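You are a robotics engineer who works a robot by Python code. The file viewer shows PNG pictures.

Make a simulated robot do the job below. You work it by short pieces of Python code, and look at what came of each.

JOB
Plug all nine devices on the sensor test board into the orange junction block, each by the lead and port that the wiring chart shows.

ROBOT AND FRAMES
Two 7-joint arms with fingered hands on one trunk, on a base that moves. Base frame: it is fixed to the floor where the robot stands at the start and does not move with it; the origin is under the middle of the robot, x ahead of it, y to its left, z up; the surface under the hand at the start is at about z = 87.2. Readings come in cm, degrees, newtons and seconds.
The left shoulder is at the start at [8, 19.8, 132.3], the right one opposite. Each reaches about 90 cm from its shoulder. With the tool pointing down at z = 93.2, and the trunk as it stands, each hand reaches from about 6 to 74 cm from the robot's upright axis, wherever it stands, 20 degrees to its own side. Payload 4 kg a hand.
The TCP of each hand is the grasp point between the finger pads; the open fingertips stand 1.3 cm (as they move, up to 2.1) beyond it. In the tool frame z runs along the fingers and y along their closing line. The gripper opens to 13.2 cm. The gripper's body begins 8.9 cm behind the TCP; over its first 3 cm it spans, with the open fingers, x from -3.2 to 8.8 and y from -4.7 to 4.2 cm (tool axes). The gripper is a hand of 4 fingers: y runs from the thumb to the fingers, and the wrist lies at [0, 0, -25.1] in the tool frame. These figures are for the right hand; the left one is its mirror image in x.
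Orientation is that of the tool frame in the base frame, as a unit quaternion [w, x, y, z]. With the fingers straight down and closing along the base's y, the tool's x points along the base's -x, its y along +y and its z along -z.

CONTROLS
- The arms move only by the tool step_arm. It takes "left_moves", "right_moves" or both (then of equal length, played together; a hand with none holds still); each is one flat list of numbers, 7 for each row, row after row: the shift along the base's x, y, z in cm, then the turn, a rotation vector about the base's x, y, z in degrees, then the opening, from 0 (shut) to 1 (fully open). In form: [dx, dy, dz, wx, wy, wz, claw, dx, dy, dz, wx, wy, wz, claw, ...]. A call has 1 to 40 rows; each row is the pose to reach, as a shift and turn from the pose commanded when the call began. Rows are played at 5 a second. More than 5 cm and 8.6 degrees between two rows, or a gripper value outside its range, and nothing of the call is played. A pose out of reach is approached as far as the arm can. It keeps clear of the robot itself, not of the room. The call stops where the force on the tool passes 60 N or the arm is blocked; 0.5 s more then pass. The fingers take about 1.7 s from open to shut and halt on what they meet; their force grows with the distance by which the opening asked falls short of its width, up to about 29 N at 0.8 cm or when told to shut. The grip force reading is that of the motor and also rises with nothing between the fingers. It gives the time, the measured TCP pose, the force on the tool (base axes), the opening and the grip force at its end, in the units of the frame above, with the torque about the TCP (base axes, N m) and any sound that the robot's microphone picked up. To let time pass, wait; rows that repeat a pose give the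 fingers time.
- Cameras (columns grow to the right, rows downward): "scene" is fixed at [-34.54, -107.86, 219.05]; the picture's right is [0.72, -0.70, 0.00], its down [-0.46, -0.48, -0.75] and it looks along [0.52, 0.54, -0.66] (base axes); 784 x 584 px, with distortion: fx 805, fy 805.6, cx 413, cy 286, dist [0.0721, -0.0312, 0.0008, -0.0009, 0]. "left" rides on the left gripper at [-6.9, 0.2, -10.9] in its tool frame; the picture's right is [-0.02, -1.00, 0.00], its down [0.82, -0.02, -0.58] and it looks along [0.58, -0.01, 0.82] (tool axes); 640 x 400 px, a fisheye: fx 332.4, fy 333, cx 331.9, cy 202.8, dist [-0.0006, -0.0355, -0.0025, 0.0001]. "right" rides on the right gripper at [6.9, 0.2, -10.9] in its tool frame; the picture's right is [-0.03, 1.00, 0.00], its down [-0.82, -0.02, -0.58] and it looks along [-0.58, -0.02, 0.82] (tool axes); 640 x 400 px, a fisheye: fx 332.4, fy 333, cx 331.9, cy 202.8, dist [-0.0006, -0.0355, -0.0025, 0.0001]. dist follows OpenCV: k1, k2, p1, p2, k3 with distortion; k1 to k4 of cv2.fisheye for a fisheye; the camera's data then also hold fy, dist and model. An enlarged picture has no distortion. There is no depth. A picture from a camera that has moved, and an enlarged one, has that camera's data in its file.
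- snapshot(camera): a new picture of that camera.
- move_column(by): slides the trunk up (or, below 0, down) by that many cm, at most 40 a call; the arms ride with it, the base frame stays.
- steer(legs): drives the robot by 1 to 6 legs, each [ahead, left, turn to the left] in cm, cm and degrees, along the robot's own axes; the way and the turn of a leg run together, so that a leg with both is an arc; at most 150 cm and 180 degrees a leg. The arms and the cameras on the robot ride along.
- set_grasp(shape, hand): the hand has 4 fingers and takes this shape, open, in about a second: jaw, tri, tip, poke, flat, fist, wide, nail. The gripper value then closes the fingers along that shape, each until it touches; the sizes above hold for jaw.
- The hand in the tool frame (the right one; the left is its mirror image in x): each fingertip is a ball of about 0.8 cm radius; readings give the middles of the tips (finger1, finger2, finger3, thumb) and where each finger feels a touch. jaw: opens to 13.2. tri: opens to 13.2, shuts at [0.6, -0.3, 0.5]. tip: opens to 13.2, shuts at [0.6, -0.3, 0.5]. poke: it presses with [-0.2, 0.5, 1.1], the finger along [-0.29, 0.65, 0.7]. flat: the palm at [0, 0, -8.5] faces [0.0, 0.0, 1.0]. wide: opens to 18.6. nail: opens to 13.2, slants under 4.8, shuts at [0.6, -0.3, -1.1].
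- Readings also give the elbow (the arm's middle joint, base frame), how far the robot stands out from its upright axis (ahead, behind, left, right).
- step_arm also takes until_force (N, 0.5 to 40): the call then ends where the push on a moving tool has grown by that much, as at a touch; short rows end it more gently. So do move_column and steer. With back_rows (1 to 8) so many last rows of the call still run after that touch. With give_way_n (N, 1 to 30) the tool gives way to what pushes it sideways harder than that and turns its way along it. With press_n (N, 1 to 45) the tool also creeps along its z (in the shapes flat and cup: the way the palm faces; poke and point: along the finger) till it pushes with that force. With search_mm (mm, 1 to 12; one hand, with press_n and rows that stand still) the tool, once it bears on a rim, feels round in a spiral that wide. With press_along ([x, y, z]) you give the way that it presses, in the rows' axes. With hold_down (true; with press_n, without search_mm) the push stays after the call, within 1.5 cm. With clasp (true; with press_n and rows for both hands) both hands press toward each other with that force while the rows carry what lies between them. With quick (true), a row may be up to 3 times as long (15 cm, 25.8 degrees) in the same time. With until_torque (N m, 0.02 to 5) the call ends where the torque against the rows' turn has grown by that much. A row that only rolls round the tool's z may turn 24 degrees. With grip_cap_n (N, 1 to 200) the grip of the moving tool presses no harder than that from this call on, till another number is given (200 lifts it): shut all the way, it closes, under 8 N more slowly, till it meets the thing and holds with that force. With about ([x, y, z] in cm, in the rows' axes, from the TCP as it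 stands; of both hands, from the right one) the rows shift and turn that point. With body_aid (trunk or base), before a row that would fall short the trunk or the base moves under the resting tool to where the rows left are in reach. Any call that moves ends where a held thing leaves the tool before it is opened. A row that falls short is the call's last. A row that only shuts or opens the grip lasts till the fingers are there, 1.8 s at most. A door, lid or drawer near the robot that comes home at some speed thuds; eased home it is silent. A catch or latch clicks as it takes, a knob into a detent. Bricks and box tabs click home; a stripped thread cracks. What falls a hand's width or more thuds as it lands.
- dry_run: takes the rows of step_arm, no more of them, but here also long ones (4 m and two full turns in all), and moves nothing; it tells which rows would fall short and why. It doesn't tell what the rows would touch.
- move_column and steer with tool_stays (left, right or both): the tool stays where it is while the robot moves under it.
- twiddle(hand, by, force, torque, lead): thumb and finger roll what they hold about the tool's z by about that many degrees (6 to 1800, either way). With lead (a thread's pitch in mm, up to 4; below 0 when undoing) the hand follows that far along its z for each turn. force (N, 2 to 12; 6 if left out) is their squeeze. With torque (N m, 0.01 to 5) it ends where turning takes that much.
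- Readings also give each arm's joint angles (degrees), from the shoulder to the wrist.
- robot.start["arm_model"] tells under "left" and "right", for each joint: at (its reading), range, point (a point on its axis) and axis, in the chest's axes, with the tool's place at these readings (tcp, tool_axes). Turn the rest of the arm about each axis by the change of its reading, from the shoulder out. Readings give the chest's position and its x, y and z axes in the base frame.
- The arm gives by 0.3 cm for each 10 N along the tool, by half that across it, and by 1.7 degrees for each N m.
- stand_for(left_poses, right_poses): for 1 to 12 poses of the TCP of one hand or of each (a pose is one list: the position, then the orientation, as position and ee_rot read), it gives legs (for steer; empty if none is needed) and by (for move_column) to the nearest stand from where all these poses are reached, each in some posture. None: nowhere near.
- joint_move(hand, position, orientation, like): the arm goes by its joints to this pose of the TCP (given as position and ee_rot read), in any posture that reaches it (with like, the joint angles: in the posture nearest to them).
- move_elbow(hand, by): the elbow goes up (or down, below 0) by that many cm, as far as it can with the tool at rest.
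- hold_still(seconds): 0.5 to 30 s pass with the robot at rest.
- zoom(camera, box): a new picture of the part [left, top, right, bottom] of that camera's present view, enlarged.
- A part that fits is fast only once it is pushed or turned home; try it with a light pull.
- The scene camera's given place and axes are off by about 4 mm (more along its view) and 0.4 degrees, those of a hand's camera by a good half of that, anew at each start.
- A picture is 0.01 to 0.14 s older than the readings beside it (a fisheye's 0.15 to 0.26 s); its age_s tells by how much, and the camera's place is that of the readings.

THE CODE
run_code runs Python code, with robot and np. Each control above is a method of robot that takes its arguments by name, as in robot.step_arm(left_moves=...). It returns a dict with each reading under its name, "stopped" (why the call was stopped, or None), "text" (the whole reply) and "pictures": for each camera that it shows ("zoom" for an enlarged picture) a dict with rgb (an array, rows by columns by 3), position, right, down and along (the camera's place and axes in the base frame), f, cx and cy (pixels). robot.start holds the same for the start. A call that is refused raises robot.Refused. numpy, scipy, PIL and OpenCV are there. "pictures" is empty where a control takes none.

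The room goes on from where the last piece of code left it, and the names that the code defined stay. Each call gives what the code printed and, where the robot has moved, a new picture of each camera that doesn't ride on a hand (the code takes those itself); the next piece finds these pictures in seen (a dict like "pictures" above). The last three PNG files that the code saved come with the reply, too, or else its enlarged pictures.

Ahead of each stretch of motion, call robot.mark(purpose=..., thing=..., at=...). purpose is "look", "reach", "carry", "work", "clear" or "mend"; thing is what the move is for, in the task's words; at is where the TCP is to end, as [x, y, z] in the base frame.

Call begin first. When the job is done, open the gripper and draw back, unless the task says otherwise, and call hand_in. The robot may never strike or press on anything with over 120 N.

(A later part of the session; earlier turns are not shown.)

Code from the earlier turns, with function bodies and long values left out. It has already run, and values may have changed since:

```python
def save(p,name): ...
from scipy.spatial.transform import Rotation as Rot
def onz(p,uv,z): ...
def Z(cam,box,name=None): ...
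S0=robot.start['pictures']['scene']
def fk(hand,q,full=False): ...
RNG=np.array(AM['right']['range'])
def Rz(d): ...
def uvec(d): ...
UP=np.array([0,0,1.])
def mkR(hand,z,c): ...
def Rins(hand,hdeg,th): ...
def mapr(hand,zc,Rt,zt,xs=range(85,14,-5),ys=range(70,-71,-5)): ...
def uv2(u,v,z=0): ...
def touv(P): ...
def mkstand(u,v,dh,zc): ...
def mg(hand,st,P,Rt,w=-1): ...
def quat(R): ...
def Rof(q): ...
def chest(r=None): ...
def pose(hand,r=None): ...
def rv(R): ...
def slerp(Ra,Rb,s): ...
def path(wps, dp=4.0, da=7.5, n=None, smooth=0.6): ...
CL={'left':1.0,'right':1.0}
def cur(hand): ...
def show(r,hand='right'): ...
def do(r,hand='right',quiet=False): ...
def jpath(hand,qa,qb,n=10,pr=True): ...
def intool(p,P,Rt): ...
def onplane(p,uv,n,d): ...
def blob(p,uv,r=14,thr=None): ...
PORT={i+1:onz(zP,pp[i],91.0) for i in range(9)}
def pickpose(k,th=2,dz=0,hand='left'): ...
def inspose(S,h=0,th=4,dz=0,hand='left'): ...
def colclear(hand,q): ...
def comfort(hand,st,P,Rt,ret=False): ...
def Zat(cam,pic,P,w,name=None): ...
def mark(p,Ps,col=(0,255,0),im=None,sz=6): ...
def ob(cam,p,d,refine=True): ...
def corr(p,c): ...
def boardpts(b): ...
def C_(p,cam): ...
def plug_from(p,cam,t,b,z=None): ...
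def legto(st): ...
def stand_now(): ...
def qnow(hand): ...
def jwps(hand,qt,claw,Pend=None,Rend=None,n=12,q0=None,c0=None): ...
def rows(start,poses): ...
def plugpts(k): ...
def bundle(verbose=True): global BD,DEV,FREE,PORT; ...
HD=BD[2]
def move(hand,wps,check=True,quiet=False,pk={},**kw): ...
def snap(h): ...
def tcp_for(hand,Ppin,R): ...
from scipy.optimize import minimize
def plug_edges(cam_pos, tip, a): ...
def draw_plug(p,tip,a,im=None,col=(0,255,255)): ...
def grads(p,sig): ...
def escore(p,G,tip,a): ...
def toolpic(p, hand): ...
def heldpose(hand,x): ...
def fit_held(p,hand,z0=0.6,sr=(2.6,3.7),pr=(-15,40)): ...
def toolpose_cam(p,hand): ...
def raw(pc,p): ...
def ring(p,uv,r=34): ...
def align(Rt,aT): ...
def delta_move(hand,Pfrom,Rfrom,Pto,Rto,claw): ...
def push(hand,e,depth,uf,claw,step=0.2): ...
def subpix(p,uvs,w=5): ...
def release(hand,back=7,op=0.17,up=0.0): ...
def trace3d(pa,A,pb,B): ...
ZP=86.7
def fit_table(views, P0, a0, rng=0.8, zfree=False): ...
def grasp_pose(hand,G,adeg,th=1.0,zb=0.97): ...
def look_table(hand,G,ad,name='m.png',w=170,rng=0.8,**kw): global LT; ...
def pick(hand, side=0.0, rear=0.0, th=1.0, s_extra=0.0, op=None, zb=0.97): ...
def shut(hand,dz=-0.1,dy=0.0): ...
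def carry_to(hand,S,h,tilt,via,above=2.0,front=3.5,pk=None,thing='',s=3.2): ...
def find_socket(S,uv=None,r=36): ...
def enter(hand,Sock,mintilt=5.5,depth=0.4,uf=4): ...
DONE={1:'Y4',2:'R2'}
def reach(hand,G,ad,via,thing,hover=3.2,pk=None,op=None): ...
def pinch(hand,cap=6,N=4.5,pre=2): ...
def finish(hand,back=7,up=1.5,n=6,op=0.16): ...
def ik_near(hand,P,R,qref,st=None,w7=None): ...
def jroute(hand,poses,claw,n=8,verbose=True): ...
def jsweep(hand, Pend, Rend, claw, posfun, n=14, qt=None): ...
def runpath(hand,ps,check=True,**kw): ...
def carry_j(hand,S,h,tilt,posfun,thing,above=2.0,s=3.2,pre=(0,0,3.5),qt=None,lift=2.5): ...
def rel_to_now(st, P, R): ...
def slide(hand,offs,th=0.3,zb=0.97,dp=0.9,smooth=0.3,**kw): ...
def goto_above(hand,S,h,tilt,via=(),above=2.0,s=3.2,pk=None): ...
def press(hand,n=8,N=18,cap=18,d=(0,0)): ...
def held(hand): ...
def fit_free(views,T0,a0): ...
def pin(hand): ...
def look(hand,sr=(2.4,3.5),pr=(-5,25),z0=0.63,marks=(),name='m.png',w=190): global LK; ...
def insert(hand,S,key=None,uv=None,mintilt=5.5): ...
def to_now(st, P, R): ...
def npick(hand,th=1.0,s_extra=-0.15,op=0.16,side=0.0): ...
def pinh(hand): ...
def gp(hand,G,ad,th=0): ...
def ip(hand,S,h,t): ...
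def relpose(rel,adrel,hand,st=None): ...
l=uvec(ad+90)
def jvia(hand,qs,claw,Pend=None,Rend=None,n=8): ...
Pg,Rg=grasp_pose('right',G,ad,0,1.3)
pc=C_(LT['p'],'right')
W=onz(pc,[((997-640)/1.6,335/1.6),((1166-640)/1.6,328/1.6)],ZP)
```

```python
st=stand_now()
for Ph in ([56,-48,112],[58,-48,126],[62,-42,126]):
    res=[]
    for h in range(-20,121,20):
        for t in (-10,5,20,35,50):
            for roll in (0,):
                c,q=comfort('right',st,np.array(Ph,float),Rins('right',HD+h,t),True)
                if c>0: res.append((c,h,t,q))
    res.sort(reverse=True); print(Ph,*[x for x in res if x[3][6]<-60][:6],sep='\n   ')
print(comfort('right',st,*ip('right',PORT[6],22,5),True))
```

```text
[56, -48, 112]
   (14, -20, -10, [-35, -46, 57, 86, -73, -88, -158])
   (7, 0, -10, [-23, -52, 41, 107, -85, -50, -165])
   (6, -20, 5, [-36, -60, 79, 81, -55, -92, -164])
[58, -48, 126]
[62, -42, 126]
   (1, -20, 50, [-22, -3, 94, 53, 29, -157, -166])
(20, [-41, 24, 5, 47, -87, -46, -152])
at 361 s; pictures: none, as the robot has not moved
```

```python
def qpose(hand,q,st=None):
    st=st or stand_now(); P,R,pts,_=fk(hand,np.array(q,float),True); M=Rz(st[2]); o=np.array([st[0],st[1],st[3]]); return o+M@P,M@R,(M@pts.T).T+o
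def free_ik(hand,Pt,qref,st=None,zlim=(-0.95,0.3),mg=14,w=(1,1,0.6,0.6,0.7,0.7,1.5)):
    w=np.array(w); best=None; rs=np.random.RandomState(1)
    def f(q):
        P,R,pts=qpose(hand,q,st); z=R[2,2]
        return np.sum((P-Pt)**2)*3+np.sum((w*(q-qref)/30)**2)+400*max(0,z-zlim[1])**2+400*max(0,zlim[0]-z)**2+3*max(0,5-colclear(hand,q))**2+0.05*max(0,q[5]+30)**2+0.05*max(0,-145-q[5])**2
    for k in range(4):
        o=minimize(f,np.clip(qref+(rs.randn(7)*25 if k else 0),RNG[:,0]+mg,RNG[:,1]-mg),method='L-BFGS-B',bounds=list(zip(RNG[:,0]+mg,RNG[:,1]-mg)))
        if best is None or o.fun<best.fun: best=o
    return best.x,best.fun
qm=(qnow('right')+np.array([-41,24,5,47,-87,-46,-152]))/2
for Ph in ([56,-48,124],[60,-50,126],[62,-42,126],[66,-35,126],[58,-58,124]):
    q,c=free_ik('right',np.array(Ph,float),qm); P_,R_,pts=qpose('right',q)
    print(Ph,q.round(),round(c,1),P_.round(1),'z',R_[:,2].round(2),'cam side',R_[:,0].round(2),'wrist',pts[5].round(),'elbow',pts[3].round())
```

```text
[56, -48, 124] [ -37.   -9.   42.  108.  -42. -123. -154.] 1.7 [ 56. -48. 124.] z [ 0.69 -0.7  -0.18] cam side [-0.31 -0.5   0.81] wrist [ 39. -30. 128.] elbow [ 24. -46. 107.]
[60, -50, 126] [ -29.   -7.   45.  107.  -38. -114. -154.] 1.2 [ 60. -50. 126.] z [ 0.73 -0.65 -0.19] cam side [-0.37 -0.62  0.7 ] wrist [ 42. -34. 131.] elbow [ 25. -46. 108.]
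[62, -42, 126] [ -34.   -7.   46.  107.  -30. -107. -154.] 1.0 [ 62. -42. 126.] z [ 0.89 -0.41 -0.21] cam side [-0.21 -0.76  0.61] wrist [ 40. -32. 131.] elbow [ 25. -45. 108.]
[66, -35, 126] [ -33.   -3.   47.  100.  -23.  -97. -154.] 0.7 [ 66. -35. 126.] z [ 0.95 -0.19 -0.23] cam side [-0.05 -0.86  0.51] wrist [ 42. -30. 132.] elbow [ 27. -44. 109.]
[58, -58, 124] [ -20.   -8.   43.  106.  -42. -118. -154.] 1.4 [ 58. -58. 124.] z [ 0.52 -0.84 -0.17] cam side [-0.44 -0.43  0.79] wrist [ 45. -37. 128.] elbow [ 26. -48. 107.]
at 361 s; pictures: none, as the robot has not moved
```

```python
q,c=free_ik('right',np.array([60,-50,127.]),qm,mg=20); Ph,Rh,_=qpose('right',q); P,Rt=pose('right')
robot.mark(purpose="carry",thing="yellow lead to port 6",at=ip('right',PORT[6],22,5)[0].round(1).tolist())
w=[(P+[0,0,2.5],Rt,0.0)]+jsweep('right',Ph,Rh,0.0,[(P+[0,0,2.5],0.001),((52,-50,102),0.4)],qt=q)
ps=path([cur('right')]+w,dp=2.4,da=7,smooth=0.4); print(len(ps))
r=runpath('right',ps,grip_cap_n=12)
look('right',sr=(2.5,3.5),pr=(-12,15),z0=-0.95,w=220); save(LK['p'],'a.png'); zs=Z('scene',[400,230,700,510],'b.png')
```

```text
q [  -7.8  -31.9   44.6   94.2   52.4 -136.8 -155.1] -> [ -29.   -7.   46.  108.  -38. -113. -152.]
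22
t 366.4 stopped None | P [60.17, -49.84, 126.92] F [0.0, -0.3, -0.1] T [0.02, -0.01, 0.03] gap 0.2 gf 12.1
  q [-28.7, -8.6, 48.5, 107.3, -37.5, -113.5, -152.1] elbow [25.82, -45.89, 107.99] base [6.0, -34.51, 9.1] chest [6.21, -34.52, 134.96]
   right_fingertips: [[1.75, 0.56, -1.0], [-1.78, 1.13, -1.14], [-1.85, -1.23, -1.16], [1.81, -0.78, -0.94]]
   right_touch: [-, [-1.91, 0.57, -1.02], [-1.82, -0.68, -0.97], -]
   right joints allow a turn about the tool's z of: [330.0, -20.0]
held s,pitch,y,yaw,z [ 2.98  0.78 -0.02  1.48 -0.87] score 2.77 | tip [ 61.41 -46.28 123.94] axis [ 0.39  0.63 -0.68]
at 366 s; pictures: scene, m.png, a.png, b.png
```

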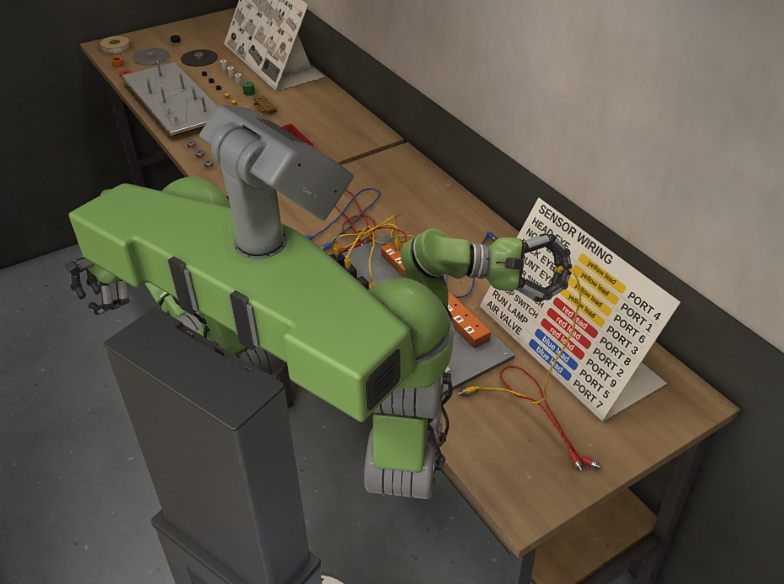

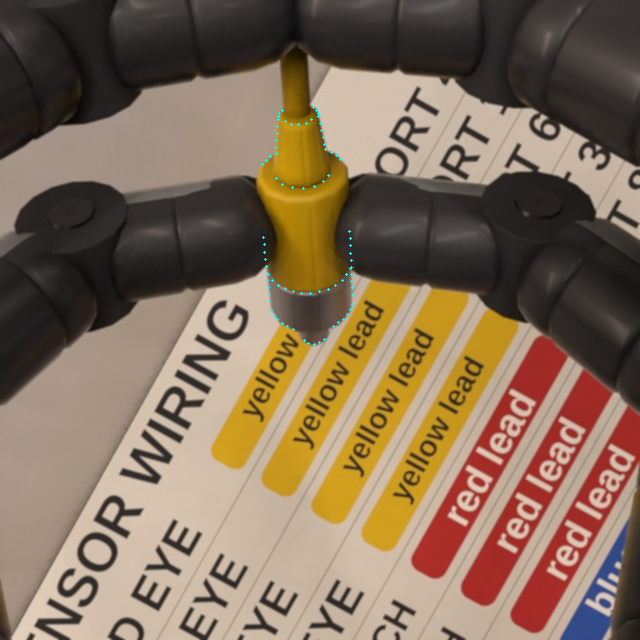

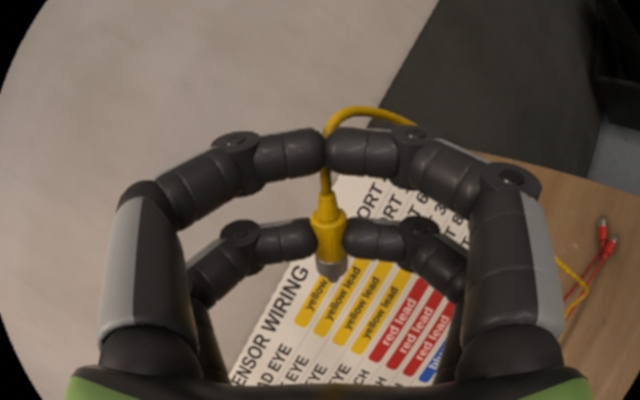

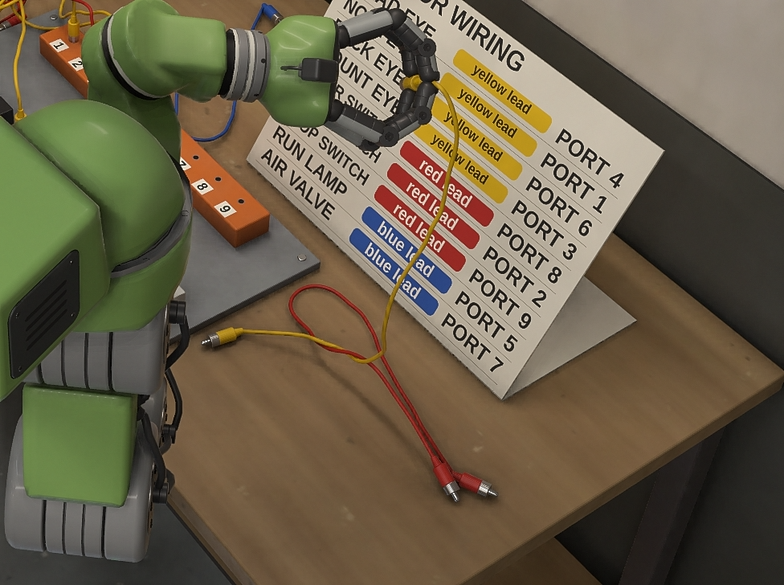

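```python
zs=Z('scene',[470,345,610,480],'b.png'); zr_=Z('right',[500,200,640,340],'a.png')
```

```text
at 366 s; pictures: b.png, a.png
```

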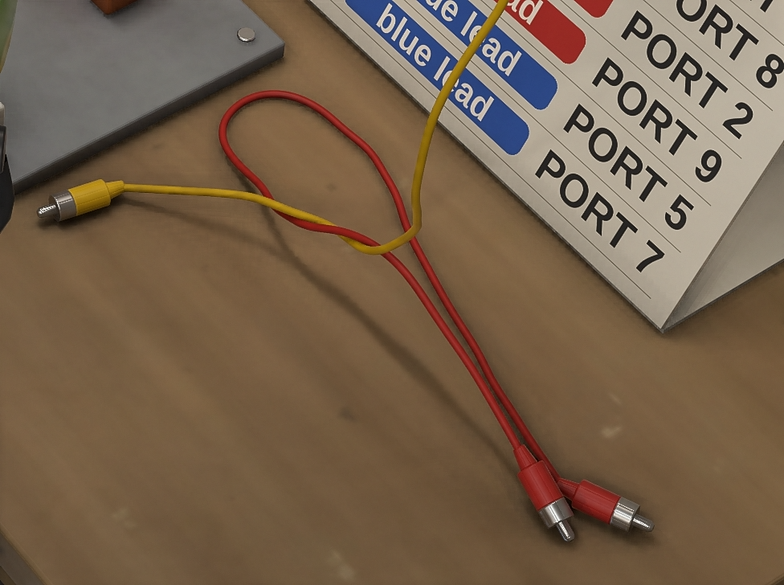

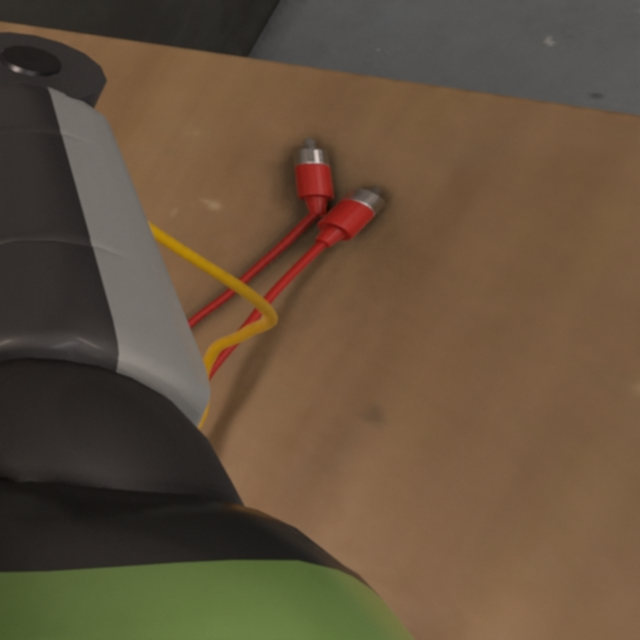

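```python
q,c=free_ik('right',np.array([57,-44,143.]),qnow('right'),mg=20); Ph,Rh,_=qpose('right',q); print(q.round(),Ph,Rh[:,2])
r=move('right',[(Ph,Rh,0.0)],pk=dict(dp=1.3,da=5))
r=do(robot.hold_still(seconds=0.8),quiet=True)
zs=Z('scene',[400,160,700,500],'b.png')
```

```text
[ -36.   -3.   62.  112.  -32. -103. -152.] [ 57. -44. 143.] [ 0.95 -0.31  0.02]
t 369.7 stopped None | P [56.85, -44.1, 142.87] F [-0.3, 0.3, -0.2] T [0.03, -0.01, -0.01] gap 0.2 gf 12.6
  q [-36.8, -0.1, 59.6, 115.1, -31.5, -105.1, -153.2] elbow [28.45, -40.95, 112.89] base [6.0, -34.51, 9.1] chest [6.22, -34.35, 134.77]
   right_fingertips: [[1.83, 0.56, -1.07], [-1.78, 1.13, -1.14], [-1.85, -1.23, -1.16], [1.81, -0.78, -0.94]]
   right_touch: [-, [-1.86, 0.49, -1.02], [-1.82, -0.72, -0.99], -]
   right joints allow a turn about the tool's z of: [330.0, -20.0]
at 371 s; pictures: scene, b.png
```

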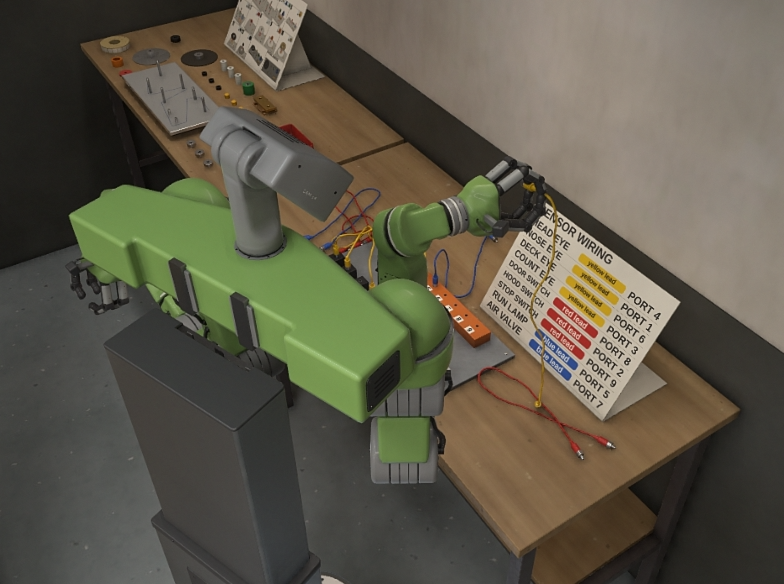

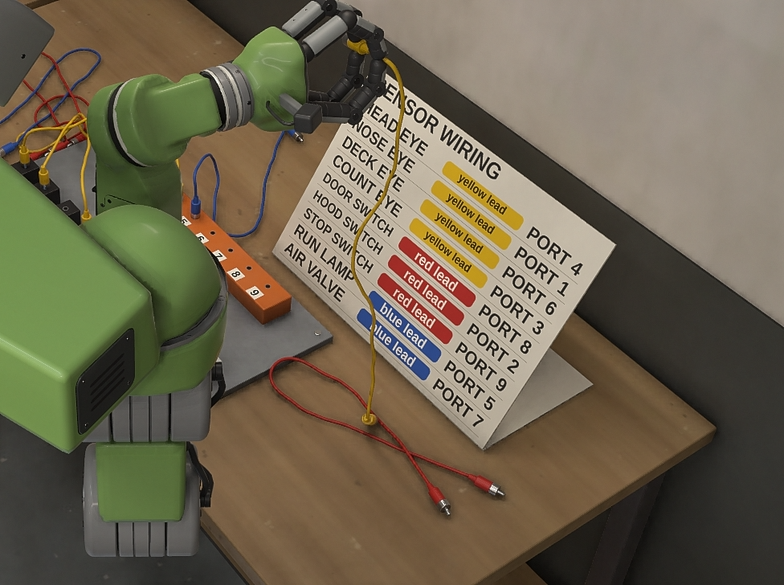

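```python
zs=Z('scene',[460,345,630,480],'b.png'); p=snap('right'); save(p,'a.png')
sc_=C_(seen['scene'],'scene')
for z in (88,90,92,94,96): print(z,onz(sc_,(539,404),z).round(1))
for px in [(478,375),(490,368),(500,400),(530,410),(548,418),(583,456),(610,444)]: W=onz(sc_,px,86.3); print(px,W.round(1),touv(W).round(1))
```

```text
88 [ 61.3 -47.7  88. ]
90 [ 59.8 -48.6  90. ]
92 [ 58.4 -49.5  92. ]
94 [ 56.9 -50.4  94. ]
96 [ 55.4 -51.4  96. ]
(478, 375) [ 59.3 -32.3  86.3] [19.3 37.  86.3]
(490, 368) [ 62.8 -32.8  86.3] [22.8 37.1 86.3]
(500, 400) [ 57.4 -40.4  86.3] [18.9 28.6 86.3]
(530, 410) [ 59.9 -46.6  86.3] [22.5 23.  86.3]
(548, 418) [ 60.9 -50.6  86.3] [24.2 19.3 86.3]
(583, 456) [ 58.3 -61.5  86.3] [23.7  8.1 86.3]
(610, 444) [ 64.7 -63.5  86.3] [30.3  7.3 86.3]
at 372 s; pictures: b.png, a.png
```

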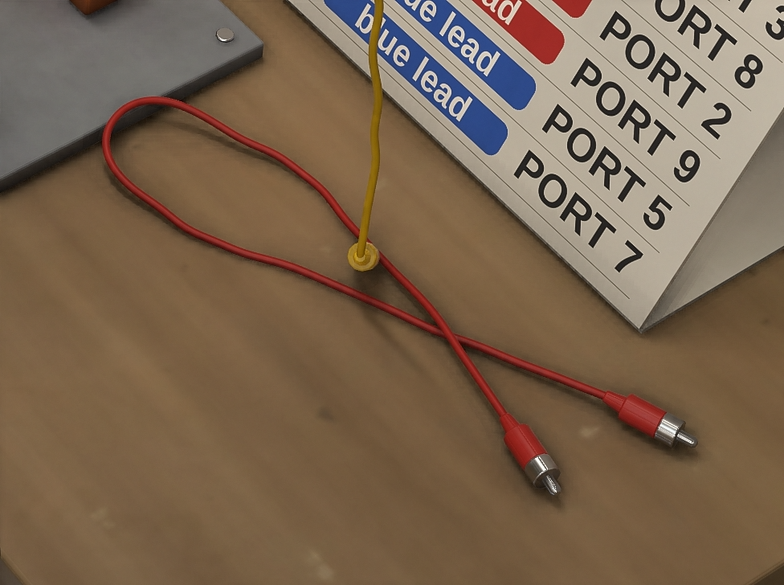

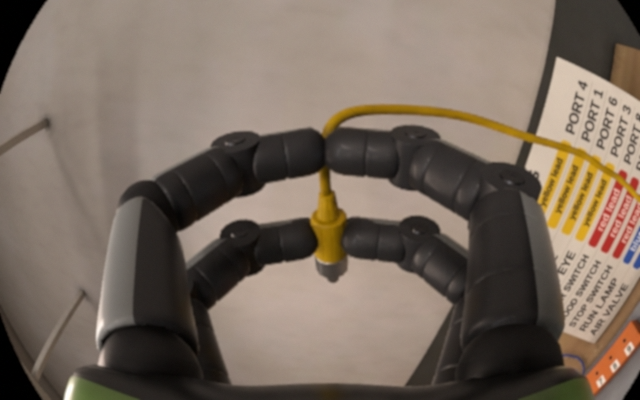

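```python
Ri=Rins('right',HD+22,5); Pi=tcp_for('right',PORT[6]+[0,0,3.0+1.8],Ri); hv=uvec(HD+22); PB=Pi-hv*1.5+[0,0,6]
qB=ik_near('right',PB,Ri,np.array([-41,20,10,50,-87,-46,-152.])); print(qB.round())
q0=qnow('right'); qs=[]
for Pv,f in (([50,-42,142],0.0),([49.5,-42,133],0.1),([56,-32,121],0.45)):
    q,c=free_ik('right',np.array(Pv,float),q0+(qB-q0)*f,mg=19); P_,R_,pts=qpose('right',q); qs.append(q)
    print(Pv,q.round(),round(c,1),P_.round(1),'z',R_[:,2].round(2),'cam',R_[:,0].round(2),'wrist',pts[5].round(),'elbow',pts[3].round())
w=jvia('right',qs+[qB],0.0,PB,Ri,n=4); ps=path([cur('right')]+w,dp=2.2,da=6,smooth=0.5); print(len(ps))
for p_,R_,c_ in ps[::3]: print(p_.round(),round(np.linalg.norm(p_-[47.5,-48,86.7])),R_[:,2].round(2))
print(robot.dry_run(right_moves=rows(cur('right'),ps))['text'].split('\n')[0])
```

```text
[ -42.   -2.   65.   17.  -82.  -47. -158.]
[50, -42, 142] [ -50.   -4.   60.  128.  -30. -112. -153.] 0.3 [ 50. -42. 142.] z [ 0.99 -0.13 -0.01] cam [-0.12 -0.99  0.11] wrist [ 25. -39. 142.] elbow [ 24. -40. 112.]
[49.5, -42, 133] [ -55.   -7.   52.  116.  -47. -124. -153.] 0.9 [ 49.5 -42.  133. ] z [ 0.87 -0.48 -0.15] cam [-0.32 -0.77  0.55] wrist [ 28. -30. 137.] elbow [ 22. -42. 109.]
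[56, -32, 121] [ -52.   -8.   47.   73.  -66. -114. -153.] 1.1 [ 56. -32. 121.] z [ 0.78 -0.59  0.2 ] cam [-0.3  -0.06  0.95] wrist [ 36. -17. 116.] elbow [ 22. -43. 108.]
34
[ 56. -44. 143.] 57 [ 0.96 -0.29  0.01]
[ 51. -42. 142.] 55 [ 0.99 -0.14 -0.02]
[ 51. -41. 137.] 51 [ 0.95 -0.29 -0.12]
[ 50. -41. 133.] 47 [ 0.87 -0.46 -0.15]
[ 52. -38. 130.] 45 [ 0.82 -0.57 -0.05]
[ 54. -34. 126.] 42 [ 0.79 -0.61  0.08]
[ 57. -31. 121.] 39 [ 0.8  -0.57  0.2 ]
[ 61. -27. 119.] 40 [ 0.88 -0.44  0.2 ]
[ 64. -23. 116.] 42 [ 0.94 -0.28  0.17]
[ 67. -18. 112.] 43 [ 0.99 -0.12  0.11]
[ 69. -15. 107.] 45 [1.   0.05 0.02]
[ 70. -12. 103.] 45 [ 0.98  0.19 -0.09]
every row is in reach
at 372 s; pictures: scene
```

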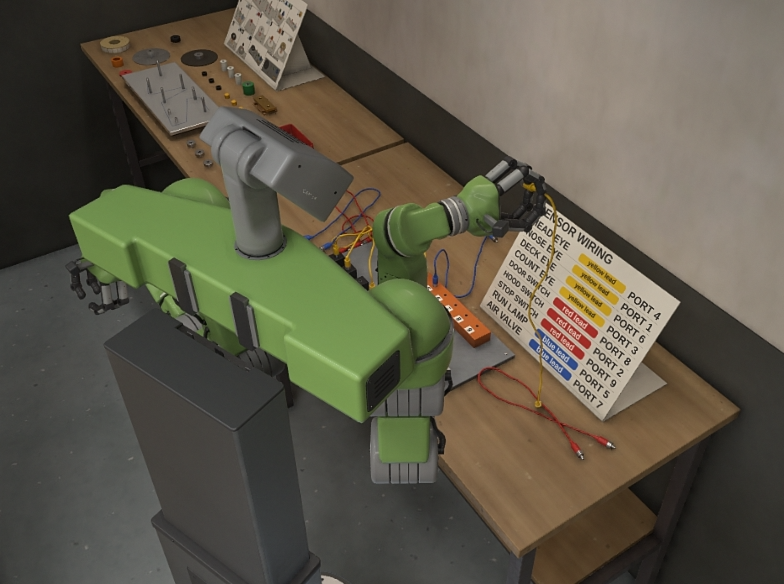

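```python
r=runpath('right',ps,check=False)
look('right',sr=(2.6,3.5),pr=(-12,15),z0=-0.88,w=220,marks=[PORT[6]]); save(LK['p'],'a.png'); zs=Z('scene',[400,260,640,490],'b.png')
```

```text
t 379.7 stopped None | P [69.58, -12.05, 102.81] F [-0.4, 0.4, 0.2] T [0.01, 0.01, -0.02] gap 0.18 gf 12.0
  q [-42.8, 3.6, 37.2, 49.6, -69.6, -48.3, -173.5] elbow [26.29, -41.51, 108.15] base [6.0, -34.51, 9.1] chest [6.17, -34.51, 135.31]
   right_fingertips: [[1.85, 0.47, -1.04], [-1.78, 1.13, -1.14], [-1.85, -1.23, -1.16], [1.81, -0.78, -0.94]]
   right_touch: [-, [-1.95, 0.58, -0.88], [-1.75, -0.7, -0.82], -]
   right joints allow a turn about the tool's z of: [350.0, -20.0]
held s,pitch,y,yaw,z [ 2.98  2.24 -0.02  1.22 -0.83] score 2.17 | tip [ 68.63 -12.41  98.  ] axis [-0.04 -0.03 -1.  ]
at 381 s; pictures: scene, m.png, a.png, b.png
```

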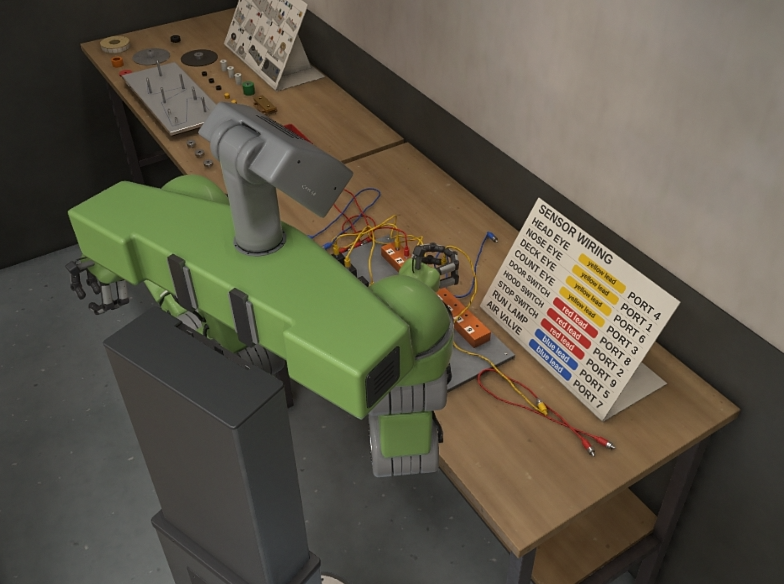

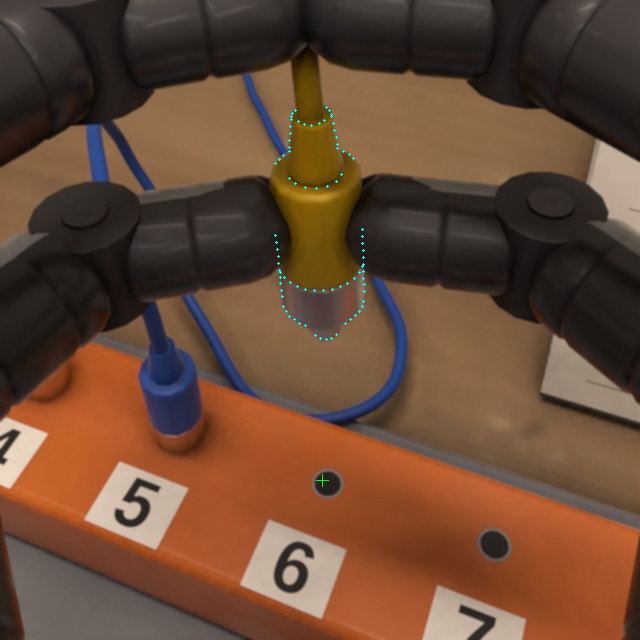

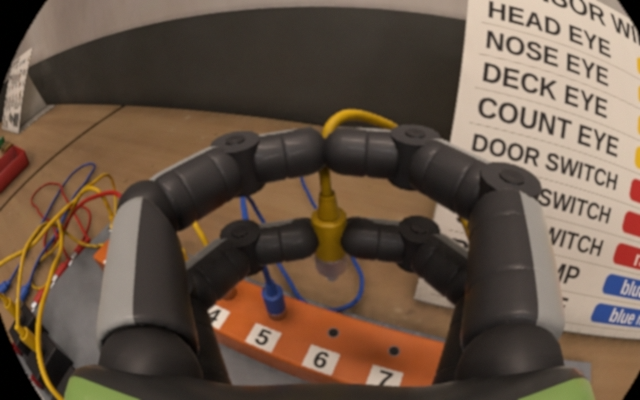

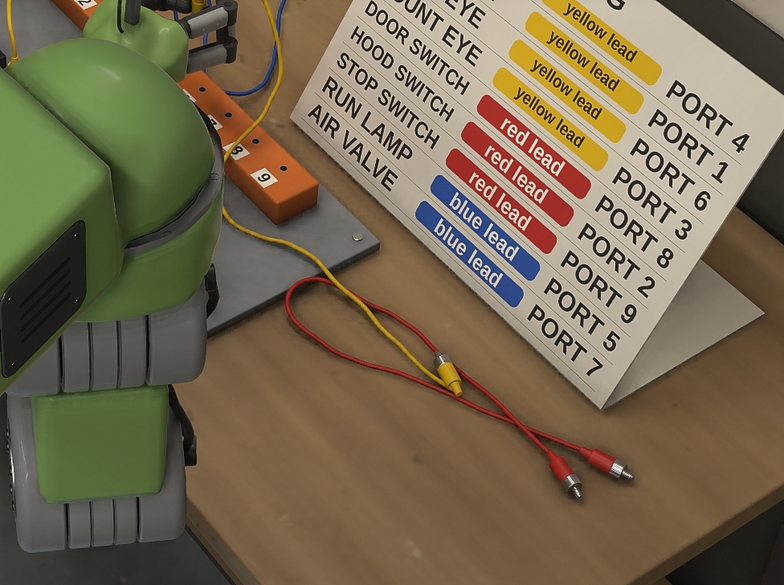

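```python
zs=Zat('scene',S0,[60.5,-48,86.7],60,'b.png')
print(robot.dry_run(right_moves=rows(cur('right'),path([cur('right'),(Pi-hv*1.3+[0,0,2.0],Ri,0.0),(Pi-hv*0.4,Ri,0.0),(Pi-[0,0,2.8],Ri,0.0)],dp=2)))['text'].split('\n')[0])
```

```text
every row is in reach
at 381 s; pictures: scene, b.png
```

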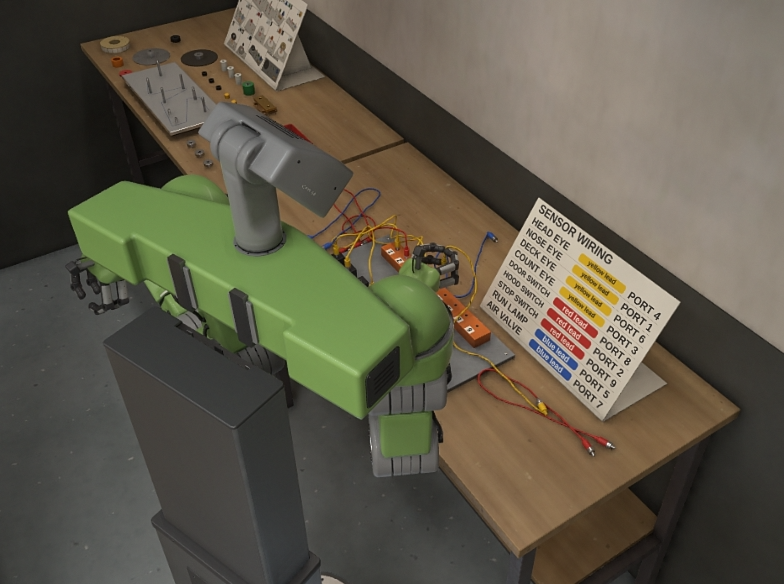

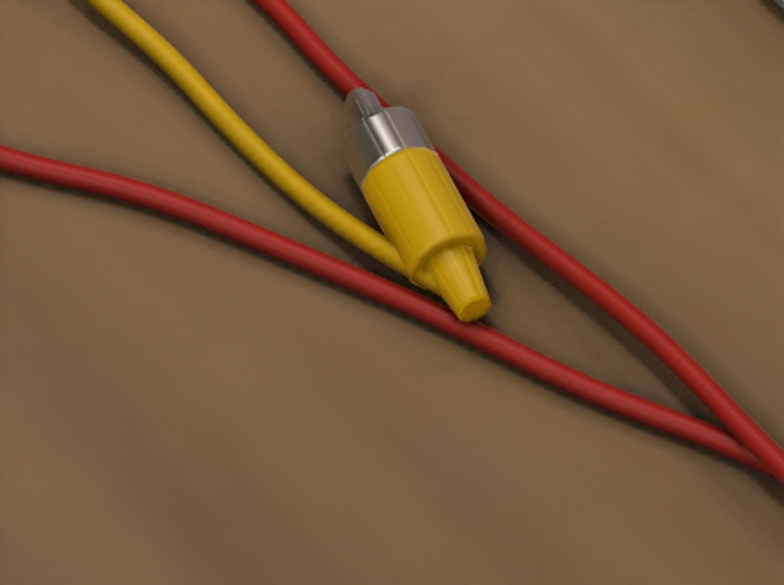

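```python
q0=qnow('right'); qs=[]; qr=np.array([-36,0,55,105,-35,-105,-150.])
for Pv in ([62,-30,122],[59,-43,141],[56,-45,149],[47,-51,149]):
    q,c=free_ik('right',np.array(Pv,float),(q0+qr)/2 if Pv[2]<130 else qr,mg=18); P_,R_,pts=qpose('right',q); qs.append(q)
    if Pv[2]>130: qr=q
    print(Pv,q.round(),round(c,1),P_.round(1),'z',R_[:,2].round(2),'cam',R_[:,0].round(2),'wrist',pts[5].round(),'elbow',pts[3].round())
w=jvia('right',qs,0.0,n=4); ps=path([cur('right')]+w,dp=2.4,da=6.5,smooth=0.6); print(len(ps))
print(robot.dry_run(right_moves=rows(cur('right'),ps))['text'].split('\n')[0])
```

```text
[62, -30, 122] [ -46.   -7.   41.   88.  -59.  -90. -154.] 0.5 [ 62. -30. 122.] z [ 0.94 -0.34  0.07] cam [-0.24 -0.48  0.85] wrist [ 38. -21. 120.] elbow [ 23. -44. 107.]
[59, -43, 141] [ -37.    1.   58.  107.  -35. -105. -150.] 0.0 [ 59. -43. 141.] z [ 0.92 -0.38 -0.03] cam [-0.36 -0.89  0.27] wrist [ 36. -33. 142.] elbow [ 28. -41. 113.]
[56, -45, 149] [ -37.    3.   65.  109.  -34. -100. -150.] 0.0 [ 56. -45. 149.] z [ 0.94 -0.33  0.11] cam [-0.33 -0.94  0.04] wrist [ 32. -37. 146.] elbow [ 29. -40. 116.]
[47, -51, 149] [ -46.    1.   69.  128.  -36. -109. -150.] 0.3 [ 47. -51. 149.] z [ 0.95 -0.29  0.11] cam [-0.27 -0.94 -0.21] wrist [ 23. -44. 146.] elbow [ 27. -39. 116.]
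32
right hand would fall short: row 32 (row 32: the arm would meet the robot's body; short by 1.0 cm and 2.0 degrees; the last pose is in reach with the trunk moved by -10.0 cm; with body_aid the robot looks for a place from which the rows are in reach)
at 381 s; pictures: scene
```

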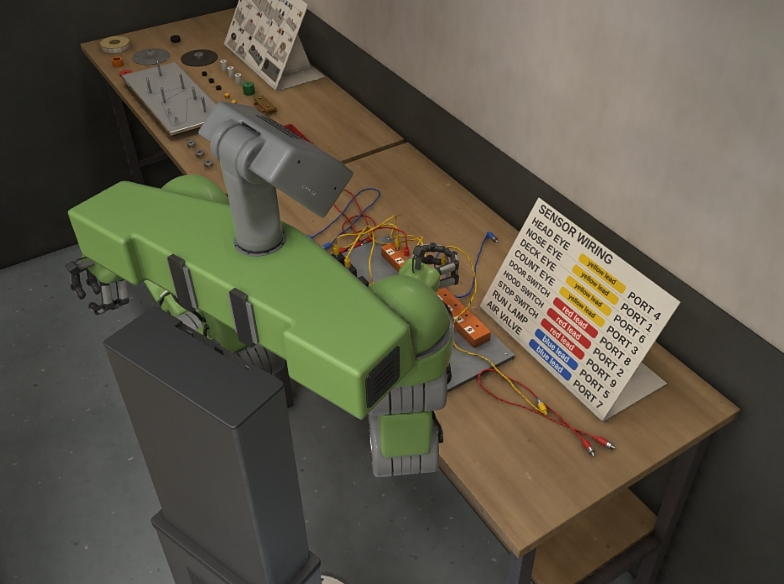

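```python
for Pv in ([48,-54,148],[49,-54,148],[50,-54,148]):
    q,c=free_ik('right',np.array(Pv,float),qs[2],mg=18)
    w=jvia('right',qs[:3]+[q],0.0,n=4); ps=path([cur('right')]+w,dp=2.4,da=6.5,smooth=0.6,n=35)
    t=robot.dry_run(right_moves=rows(cur('right'),ps))['text'].split('\n')[0]; print(Pv,t)
    if 'every' in t: break
if 'every' in t:
    robot.mark(purpose="mend",thing="lay the yellow lead's free plug clear of the red lead",at=[float(x) for x in Pv])
    r=runpath('right',ps,check=False); r=do(robot.hold_still(seconds=0.5),quiet=True)
    zs=Z('scene',[430,340,630,520],'b.png')
```

```text
[48, -54, 148] every row is in reach
t 388.5 stopped None | P [48.35, -53.69, 148.11] F [0.0, 0.3, -0.4] T [-0.02, -0.01, 0.02] gap 0.18 gf 12.2
  q [-40.3, -14.1, 81.0, 118.4, -42.6, -106.3, -143.5] elbow [25.14, -42.97, 115.82] base [6.0, -34.51, 9.1] chest [6.12, -34.44, 135.34]
   right_fingertips: [[1.84, 0.55, -1.03], [-1.78, 1.13, -1.14], [-1.85, -1.23, -1.16], [1.81, -0.78, -0.94]]
   right_touch: [-, [-1.78, 0.62, -0.81], [-1.69, -0.7, -0.87], -]
   right joints allow a turn about the tool's z of: [330.0, -30.0]
at 390 s; pictures: scene, b.png
```

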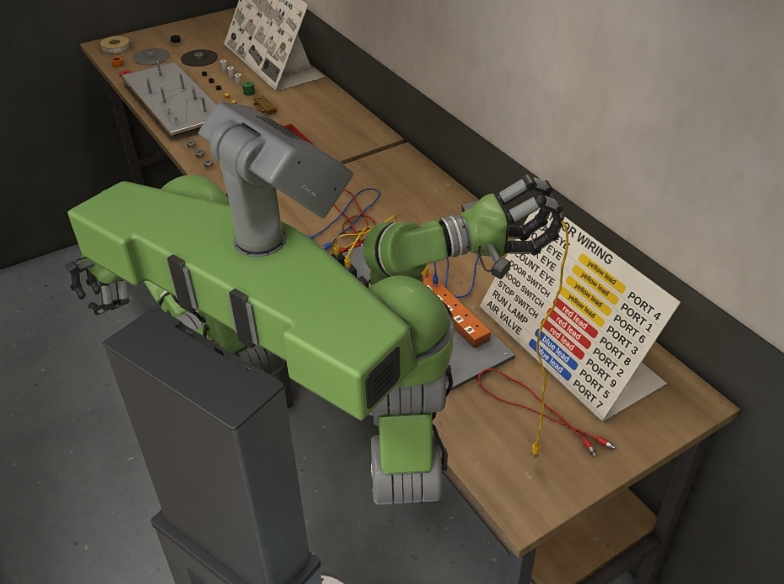

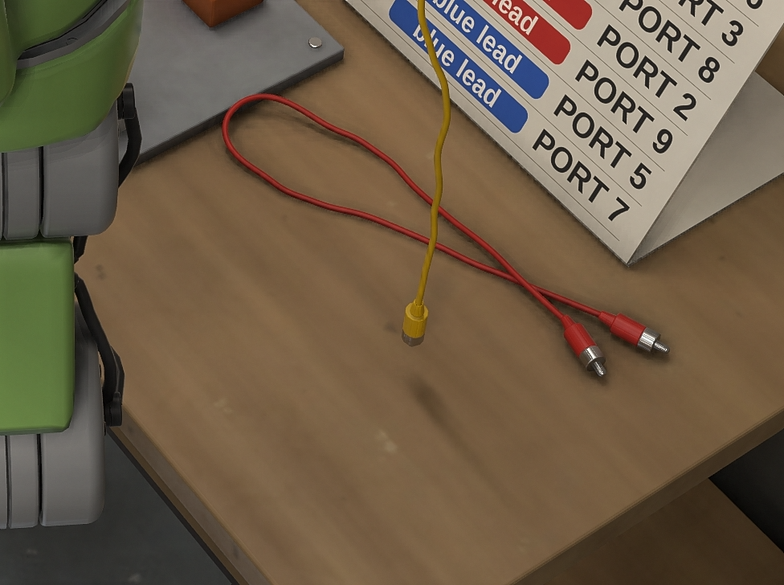

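```python
q0=qnow('right'); qB=np.array([-42,15,30,35,-85,-47,-155.]); qB=ik_near('right',PB,Ri,qB); qs=[]
for Pv,f in (([50,-49,144],0.05),([54,-40,136],0.2),([61,-28,121],0.55)):
    q,c=free_ik('right',np.array(Pv,float),q0+(qB-q0)*f,mg=20); P_,R_,pts=qpose('right',q); qs.append(q)
w=jvia('right',qs+[qB],0.0,PB,Ri,n=4)+[(Pi-hv*1.3+[0,0,2.0],Ri,0.0),(Pi-hv*0.4,Ri,0.0)]; ps=path([cur('right')]+w,dp=2.4,da=6.5,smooth=0.4); print(len(ps))
robot.mark(purpose="carry",thing="yellow lead to port 6",at=ip('right',PORT[6],22,5)[0].round(1).tolist())
r=runpath('right',ps)
look('right',sr=(2.6,3.5),pr=(-12,15),z0=-0.85,w=220,marks=[PORT[6]]); save(LK['p'],'a.png'); zs=Z('scene',[400,260,640,490],'b.png')
```

```text
33
t 397.8 stopped None | P [70.97, -11.86, 96.73] F [-0.3, 0.5, 0.1] T [0.02, -0.01, 0.03] gap 0.15 gf 12.0
  q [-41.6, 11.5, 28.5, 38.8, -83.8, -46.2, -156.4] elbow [27.59, -39.78, 108.29] base [6.0, -34.51, 9.1] chest [6.2, -34.32, 135.31]
   right_fingertips: [[1.84, 0.55, -1.03], [-1.78, 1.13, -1.14], [-1.85, -1.23, -1.16], [1.81, -0.78, -0.94]]
   right_touch: [-, [-1.8, 0.59, -0.64], [-1.7, -0.73, -0.79], -]
   right joints allow a turn about the tool's z of: [330.0, -30.0]
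held s,pitch,y,yaw,z [ 2.94  3.55 -0.02  0.51 -0.79] score 2.35 | tip [ 69.77 -12.18  92.01] axis [-0.02 -0.02 -1.  ]
at 398 s; pictures: scene, m.png, a.png, b.png
```

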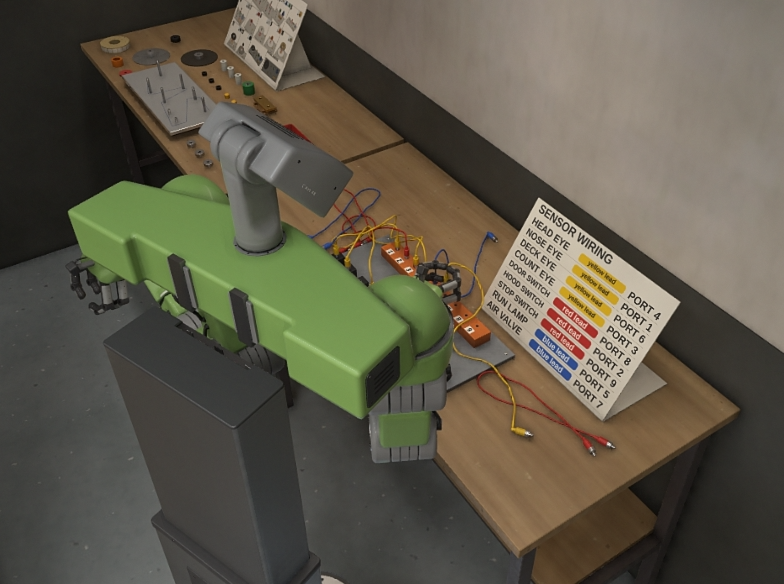

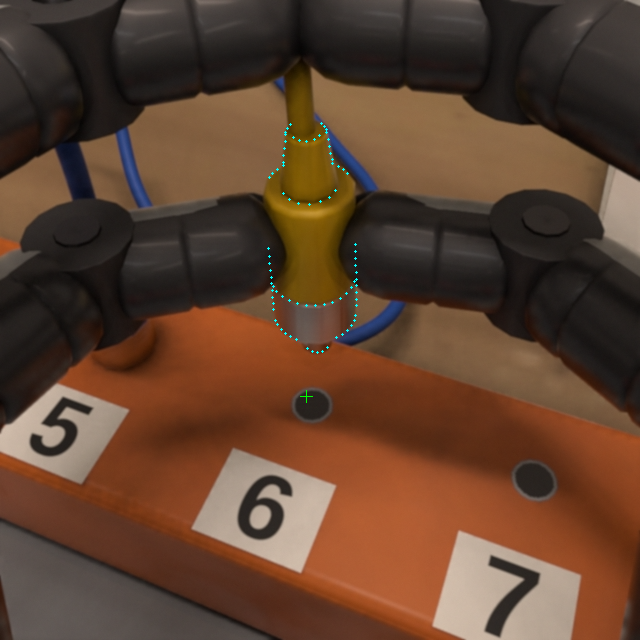

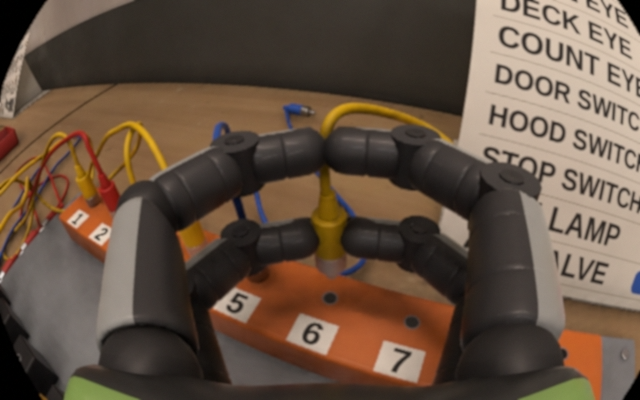

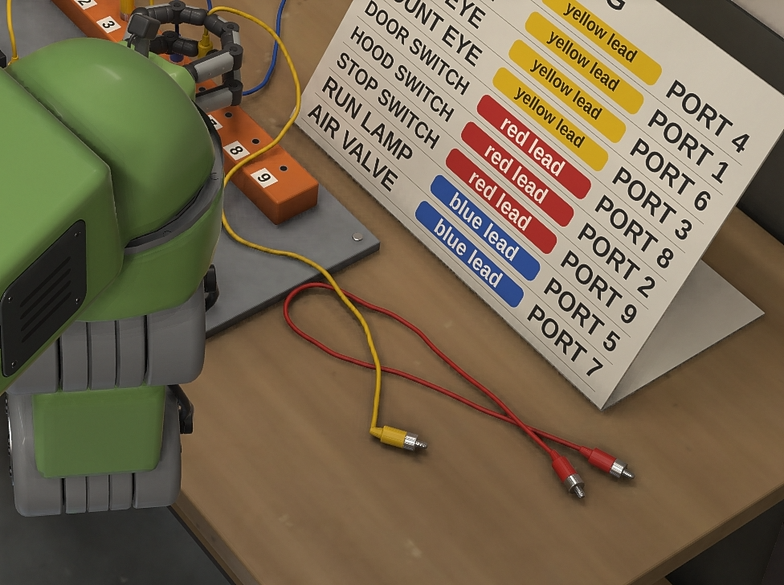

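```python
def enter(hand,Sock,mintilt=5.5,depth=0.4,uf=4):
    Rc,Pc,aT,tipT=LK['Rc'],LK['Pc'],LK['aT'],LK['tipT']
    Rn=align(Rc,aT); t=np.degrees(np.arcsin(-Rn[2,2]))
    if t<mintilt:
        ax=np.cross(UP,Rn[:,2]); Rn=Rot.from_rotvec(ax/np.linalg.norm(ax)*(mintilt-t),degrees=True).as_matrix()@Rn
    hgt=LK['tip'][2]-Sock[2]; print('tilt',round(t,1),'height',round(hgt,2),'lateral',(Sock-LK['tip'])[:2])
    D=lambda z: delta_move(hand,Pc,Rc,Sock+[0,0,z]-Rn@tipT,Rn,CL[hand])
    c=cur(hand)
    zs=[max(0.55,hgt*0.6),0.45,0.3,0.1,-0.1,-depth*0.7,-depth] if hgt>1.0 else [0.4,0.3,0.1,-0.1,-depth*0.7,-depth]
    robot.mark(purpose="work",thing="push the plug home",at=D(-1.0)[0].round(1).tolist())
    return do(robot.step_arm(**{hand+'_moves':rows(c,[D(z) for z in zs])},until_force=uf,grip_cap_n=200),hand)
Sock=insert('right',PORT[6],mintilt=4.5)
```

```text
socket px [312.63 406.28] at [ 69.7  -12.08  90.25] off model [-0.19 -0.17  0.  ]
tilt 3.6 height 1.77 lateral [-0.07  0.1 ]
t 399.7 stopped None | P [70.81, -11.61, 94.76] F [1.8, -1.4, 1.8] T [-0.08, -0.12, 0.0] gap 0.03 gf 29.3
  q [-41.8, 15.6, 22.5, 36.8, -88.9, -47.2, -148.9] elbow [28.15, -39.04, 108.48] base [6.01, -34.51, 9.1] chest [6.2, -34.35, 135.32]
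   right_fingertips: [[1.81, 0.47, -1.03], [-1.82, 1.12, -1.16], [-1.85, -1.23, -1.16], [1.81, -0.78, -0.94]]
   right_touch: [-, [-2.12, 0.56, -0.62], [-1.9, -0.74, -0.68], -]
   right joints allow a turn about the tool's z of: [320.0, -40.0]
held s,pitch,y,yaw,z [ 3.01  2.65 -0.02  0.77 -0.76] score 2.18 | tip [ 69.97 -11.93  89.87] axis [-0.03 -0.01 -1.  ]
at 400 s; pictures: scene, m1.png
```

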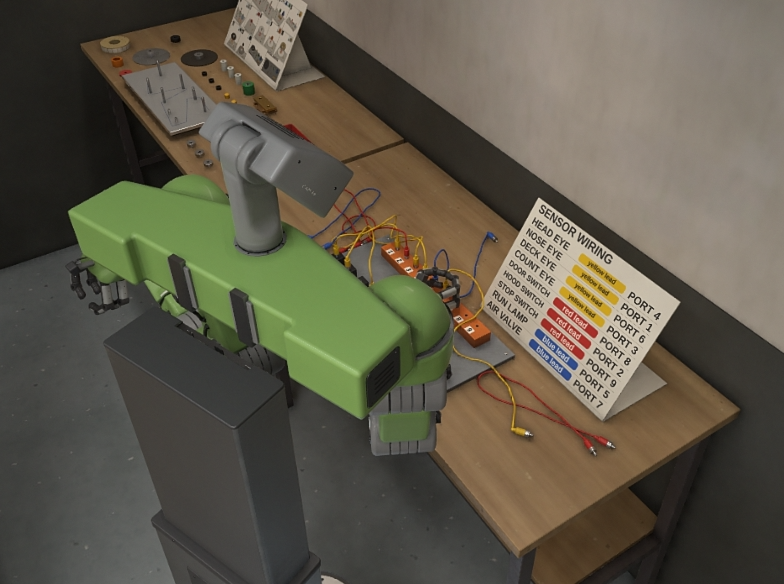

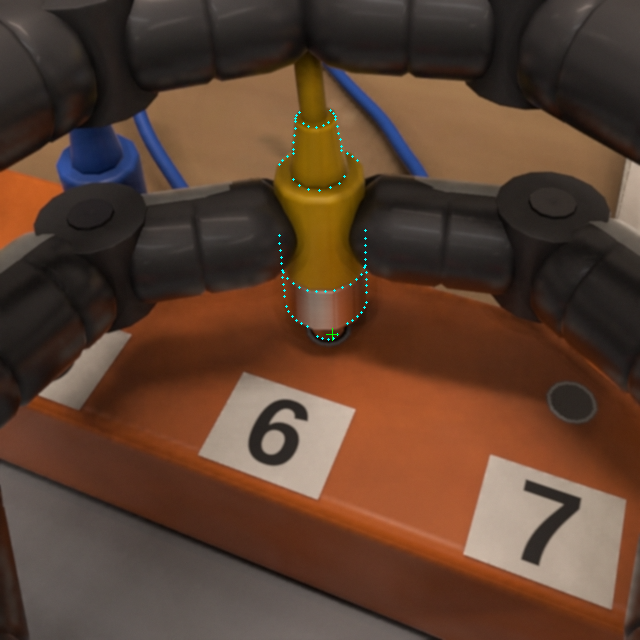

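```python
r=press('right',n=6,cap=200,d=(-0.05,-0.05))
if 'snap' in r['text']:
    DONE[6]='Y1'; release('right',back=5,op=0.15,up=2.0); p=snap('right'); save(p,'a.png'); zs=Zat('scene',S0,[53,-49,86.7],50,'b.png')
else: look('right',sr=(2.2,3.2),pr=(-10,15),z0=-0.8,w=220)
```

```text
t 401.6 stopped None | P [70.85, -11.71, 93.81] F [0.3, -3.3, 15.7] T [-0.15, 0.07, 0.03] gap 0.02 gf 29.2
  q [-41.7, 18.8, 18.6, 34.8, -92.1, -47.9, -144.5] elbow [28.83, -38.72, 108.58] base [6.0, -34.51, 9.1] chest [5.9, -34.69, 135.32]
   right_fingertips: [[1.81, 0.47, -1.03], [-1.82, 1.12, -1.16], [-1.85, -1.23, -1.16], [1.81, -0.78, -0.94]]
   right_touch: [-, [-2.14, 0.54, -0.66], [-1.88, -0.65, -0.72], -]
   right joints allow a turn about the tool's z of: [320.0, -40.0]
   heard: snap
went 0.95
t 403.3 stopped None | P [65.74, -12.79, 95.32] F [1.1, -1.1, -0.3] T [-0.05, -0.02, 0.04] gap 2.0 gf 0.1
  q [-46.3, 2.8, 31.1, 45.1, -80.9, -52.1, -154.6] elbow [24.56, -42.0, 106.81] base [6.0, -34.51, 9.1] chest [6.07, -34.34, 135.3]
   right_fingertips: [[1.7, 1.85, -1.08], [-1.78, 1.82, -1.13], [-1.75, -1.8, -1.13], [1.79, -1.76, -1.04]]
   right joints allow a turn about the tool's z of: [330.0, -40.0]
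at 403 s; pictures: scene, a.png, b.png
```

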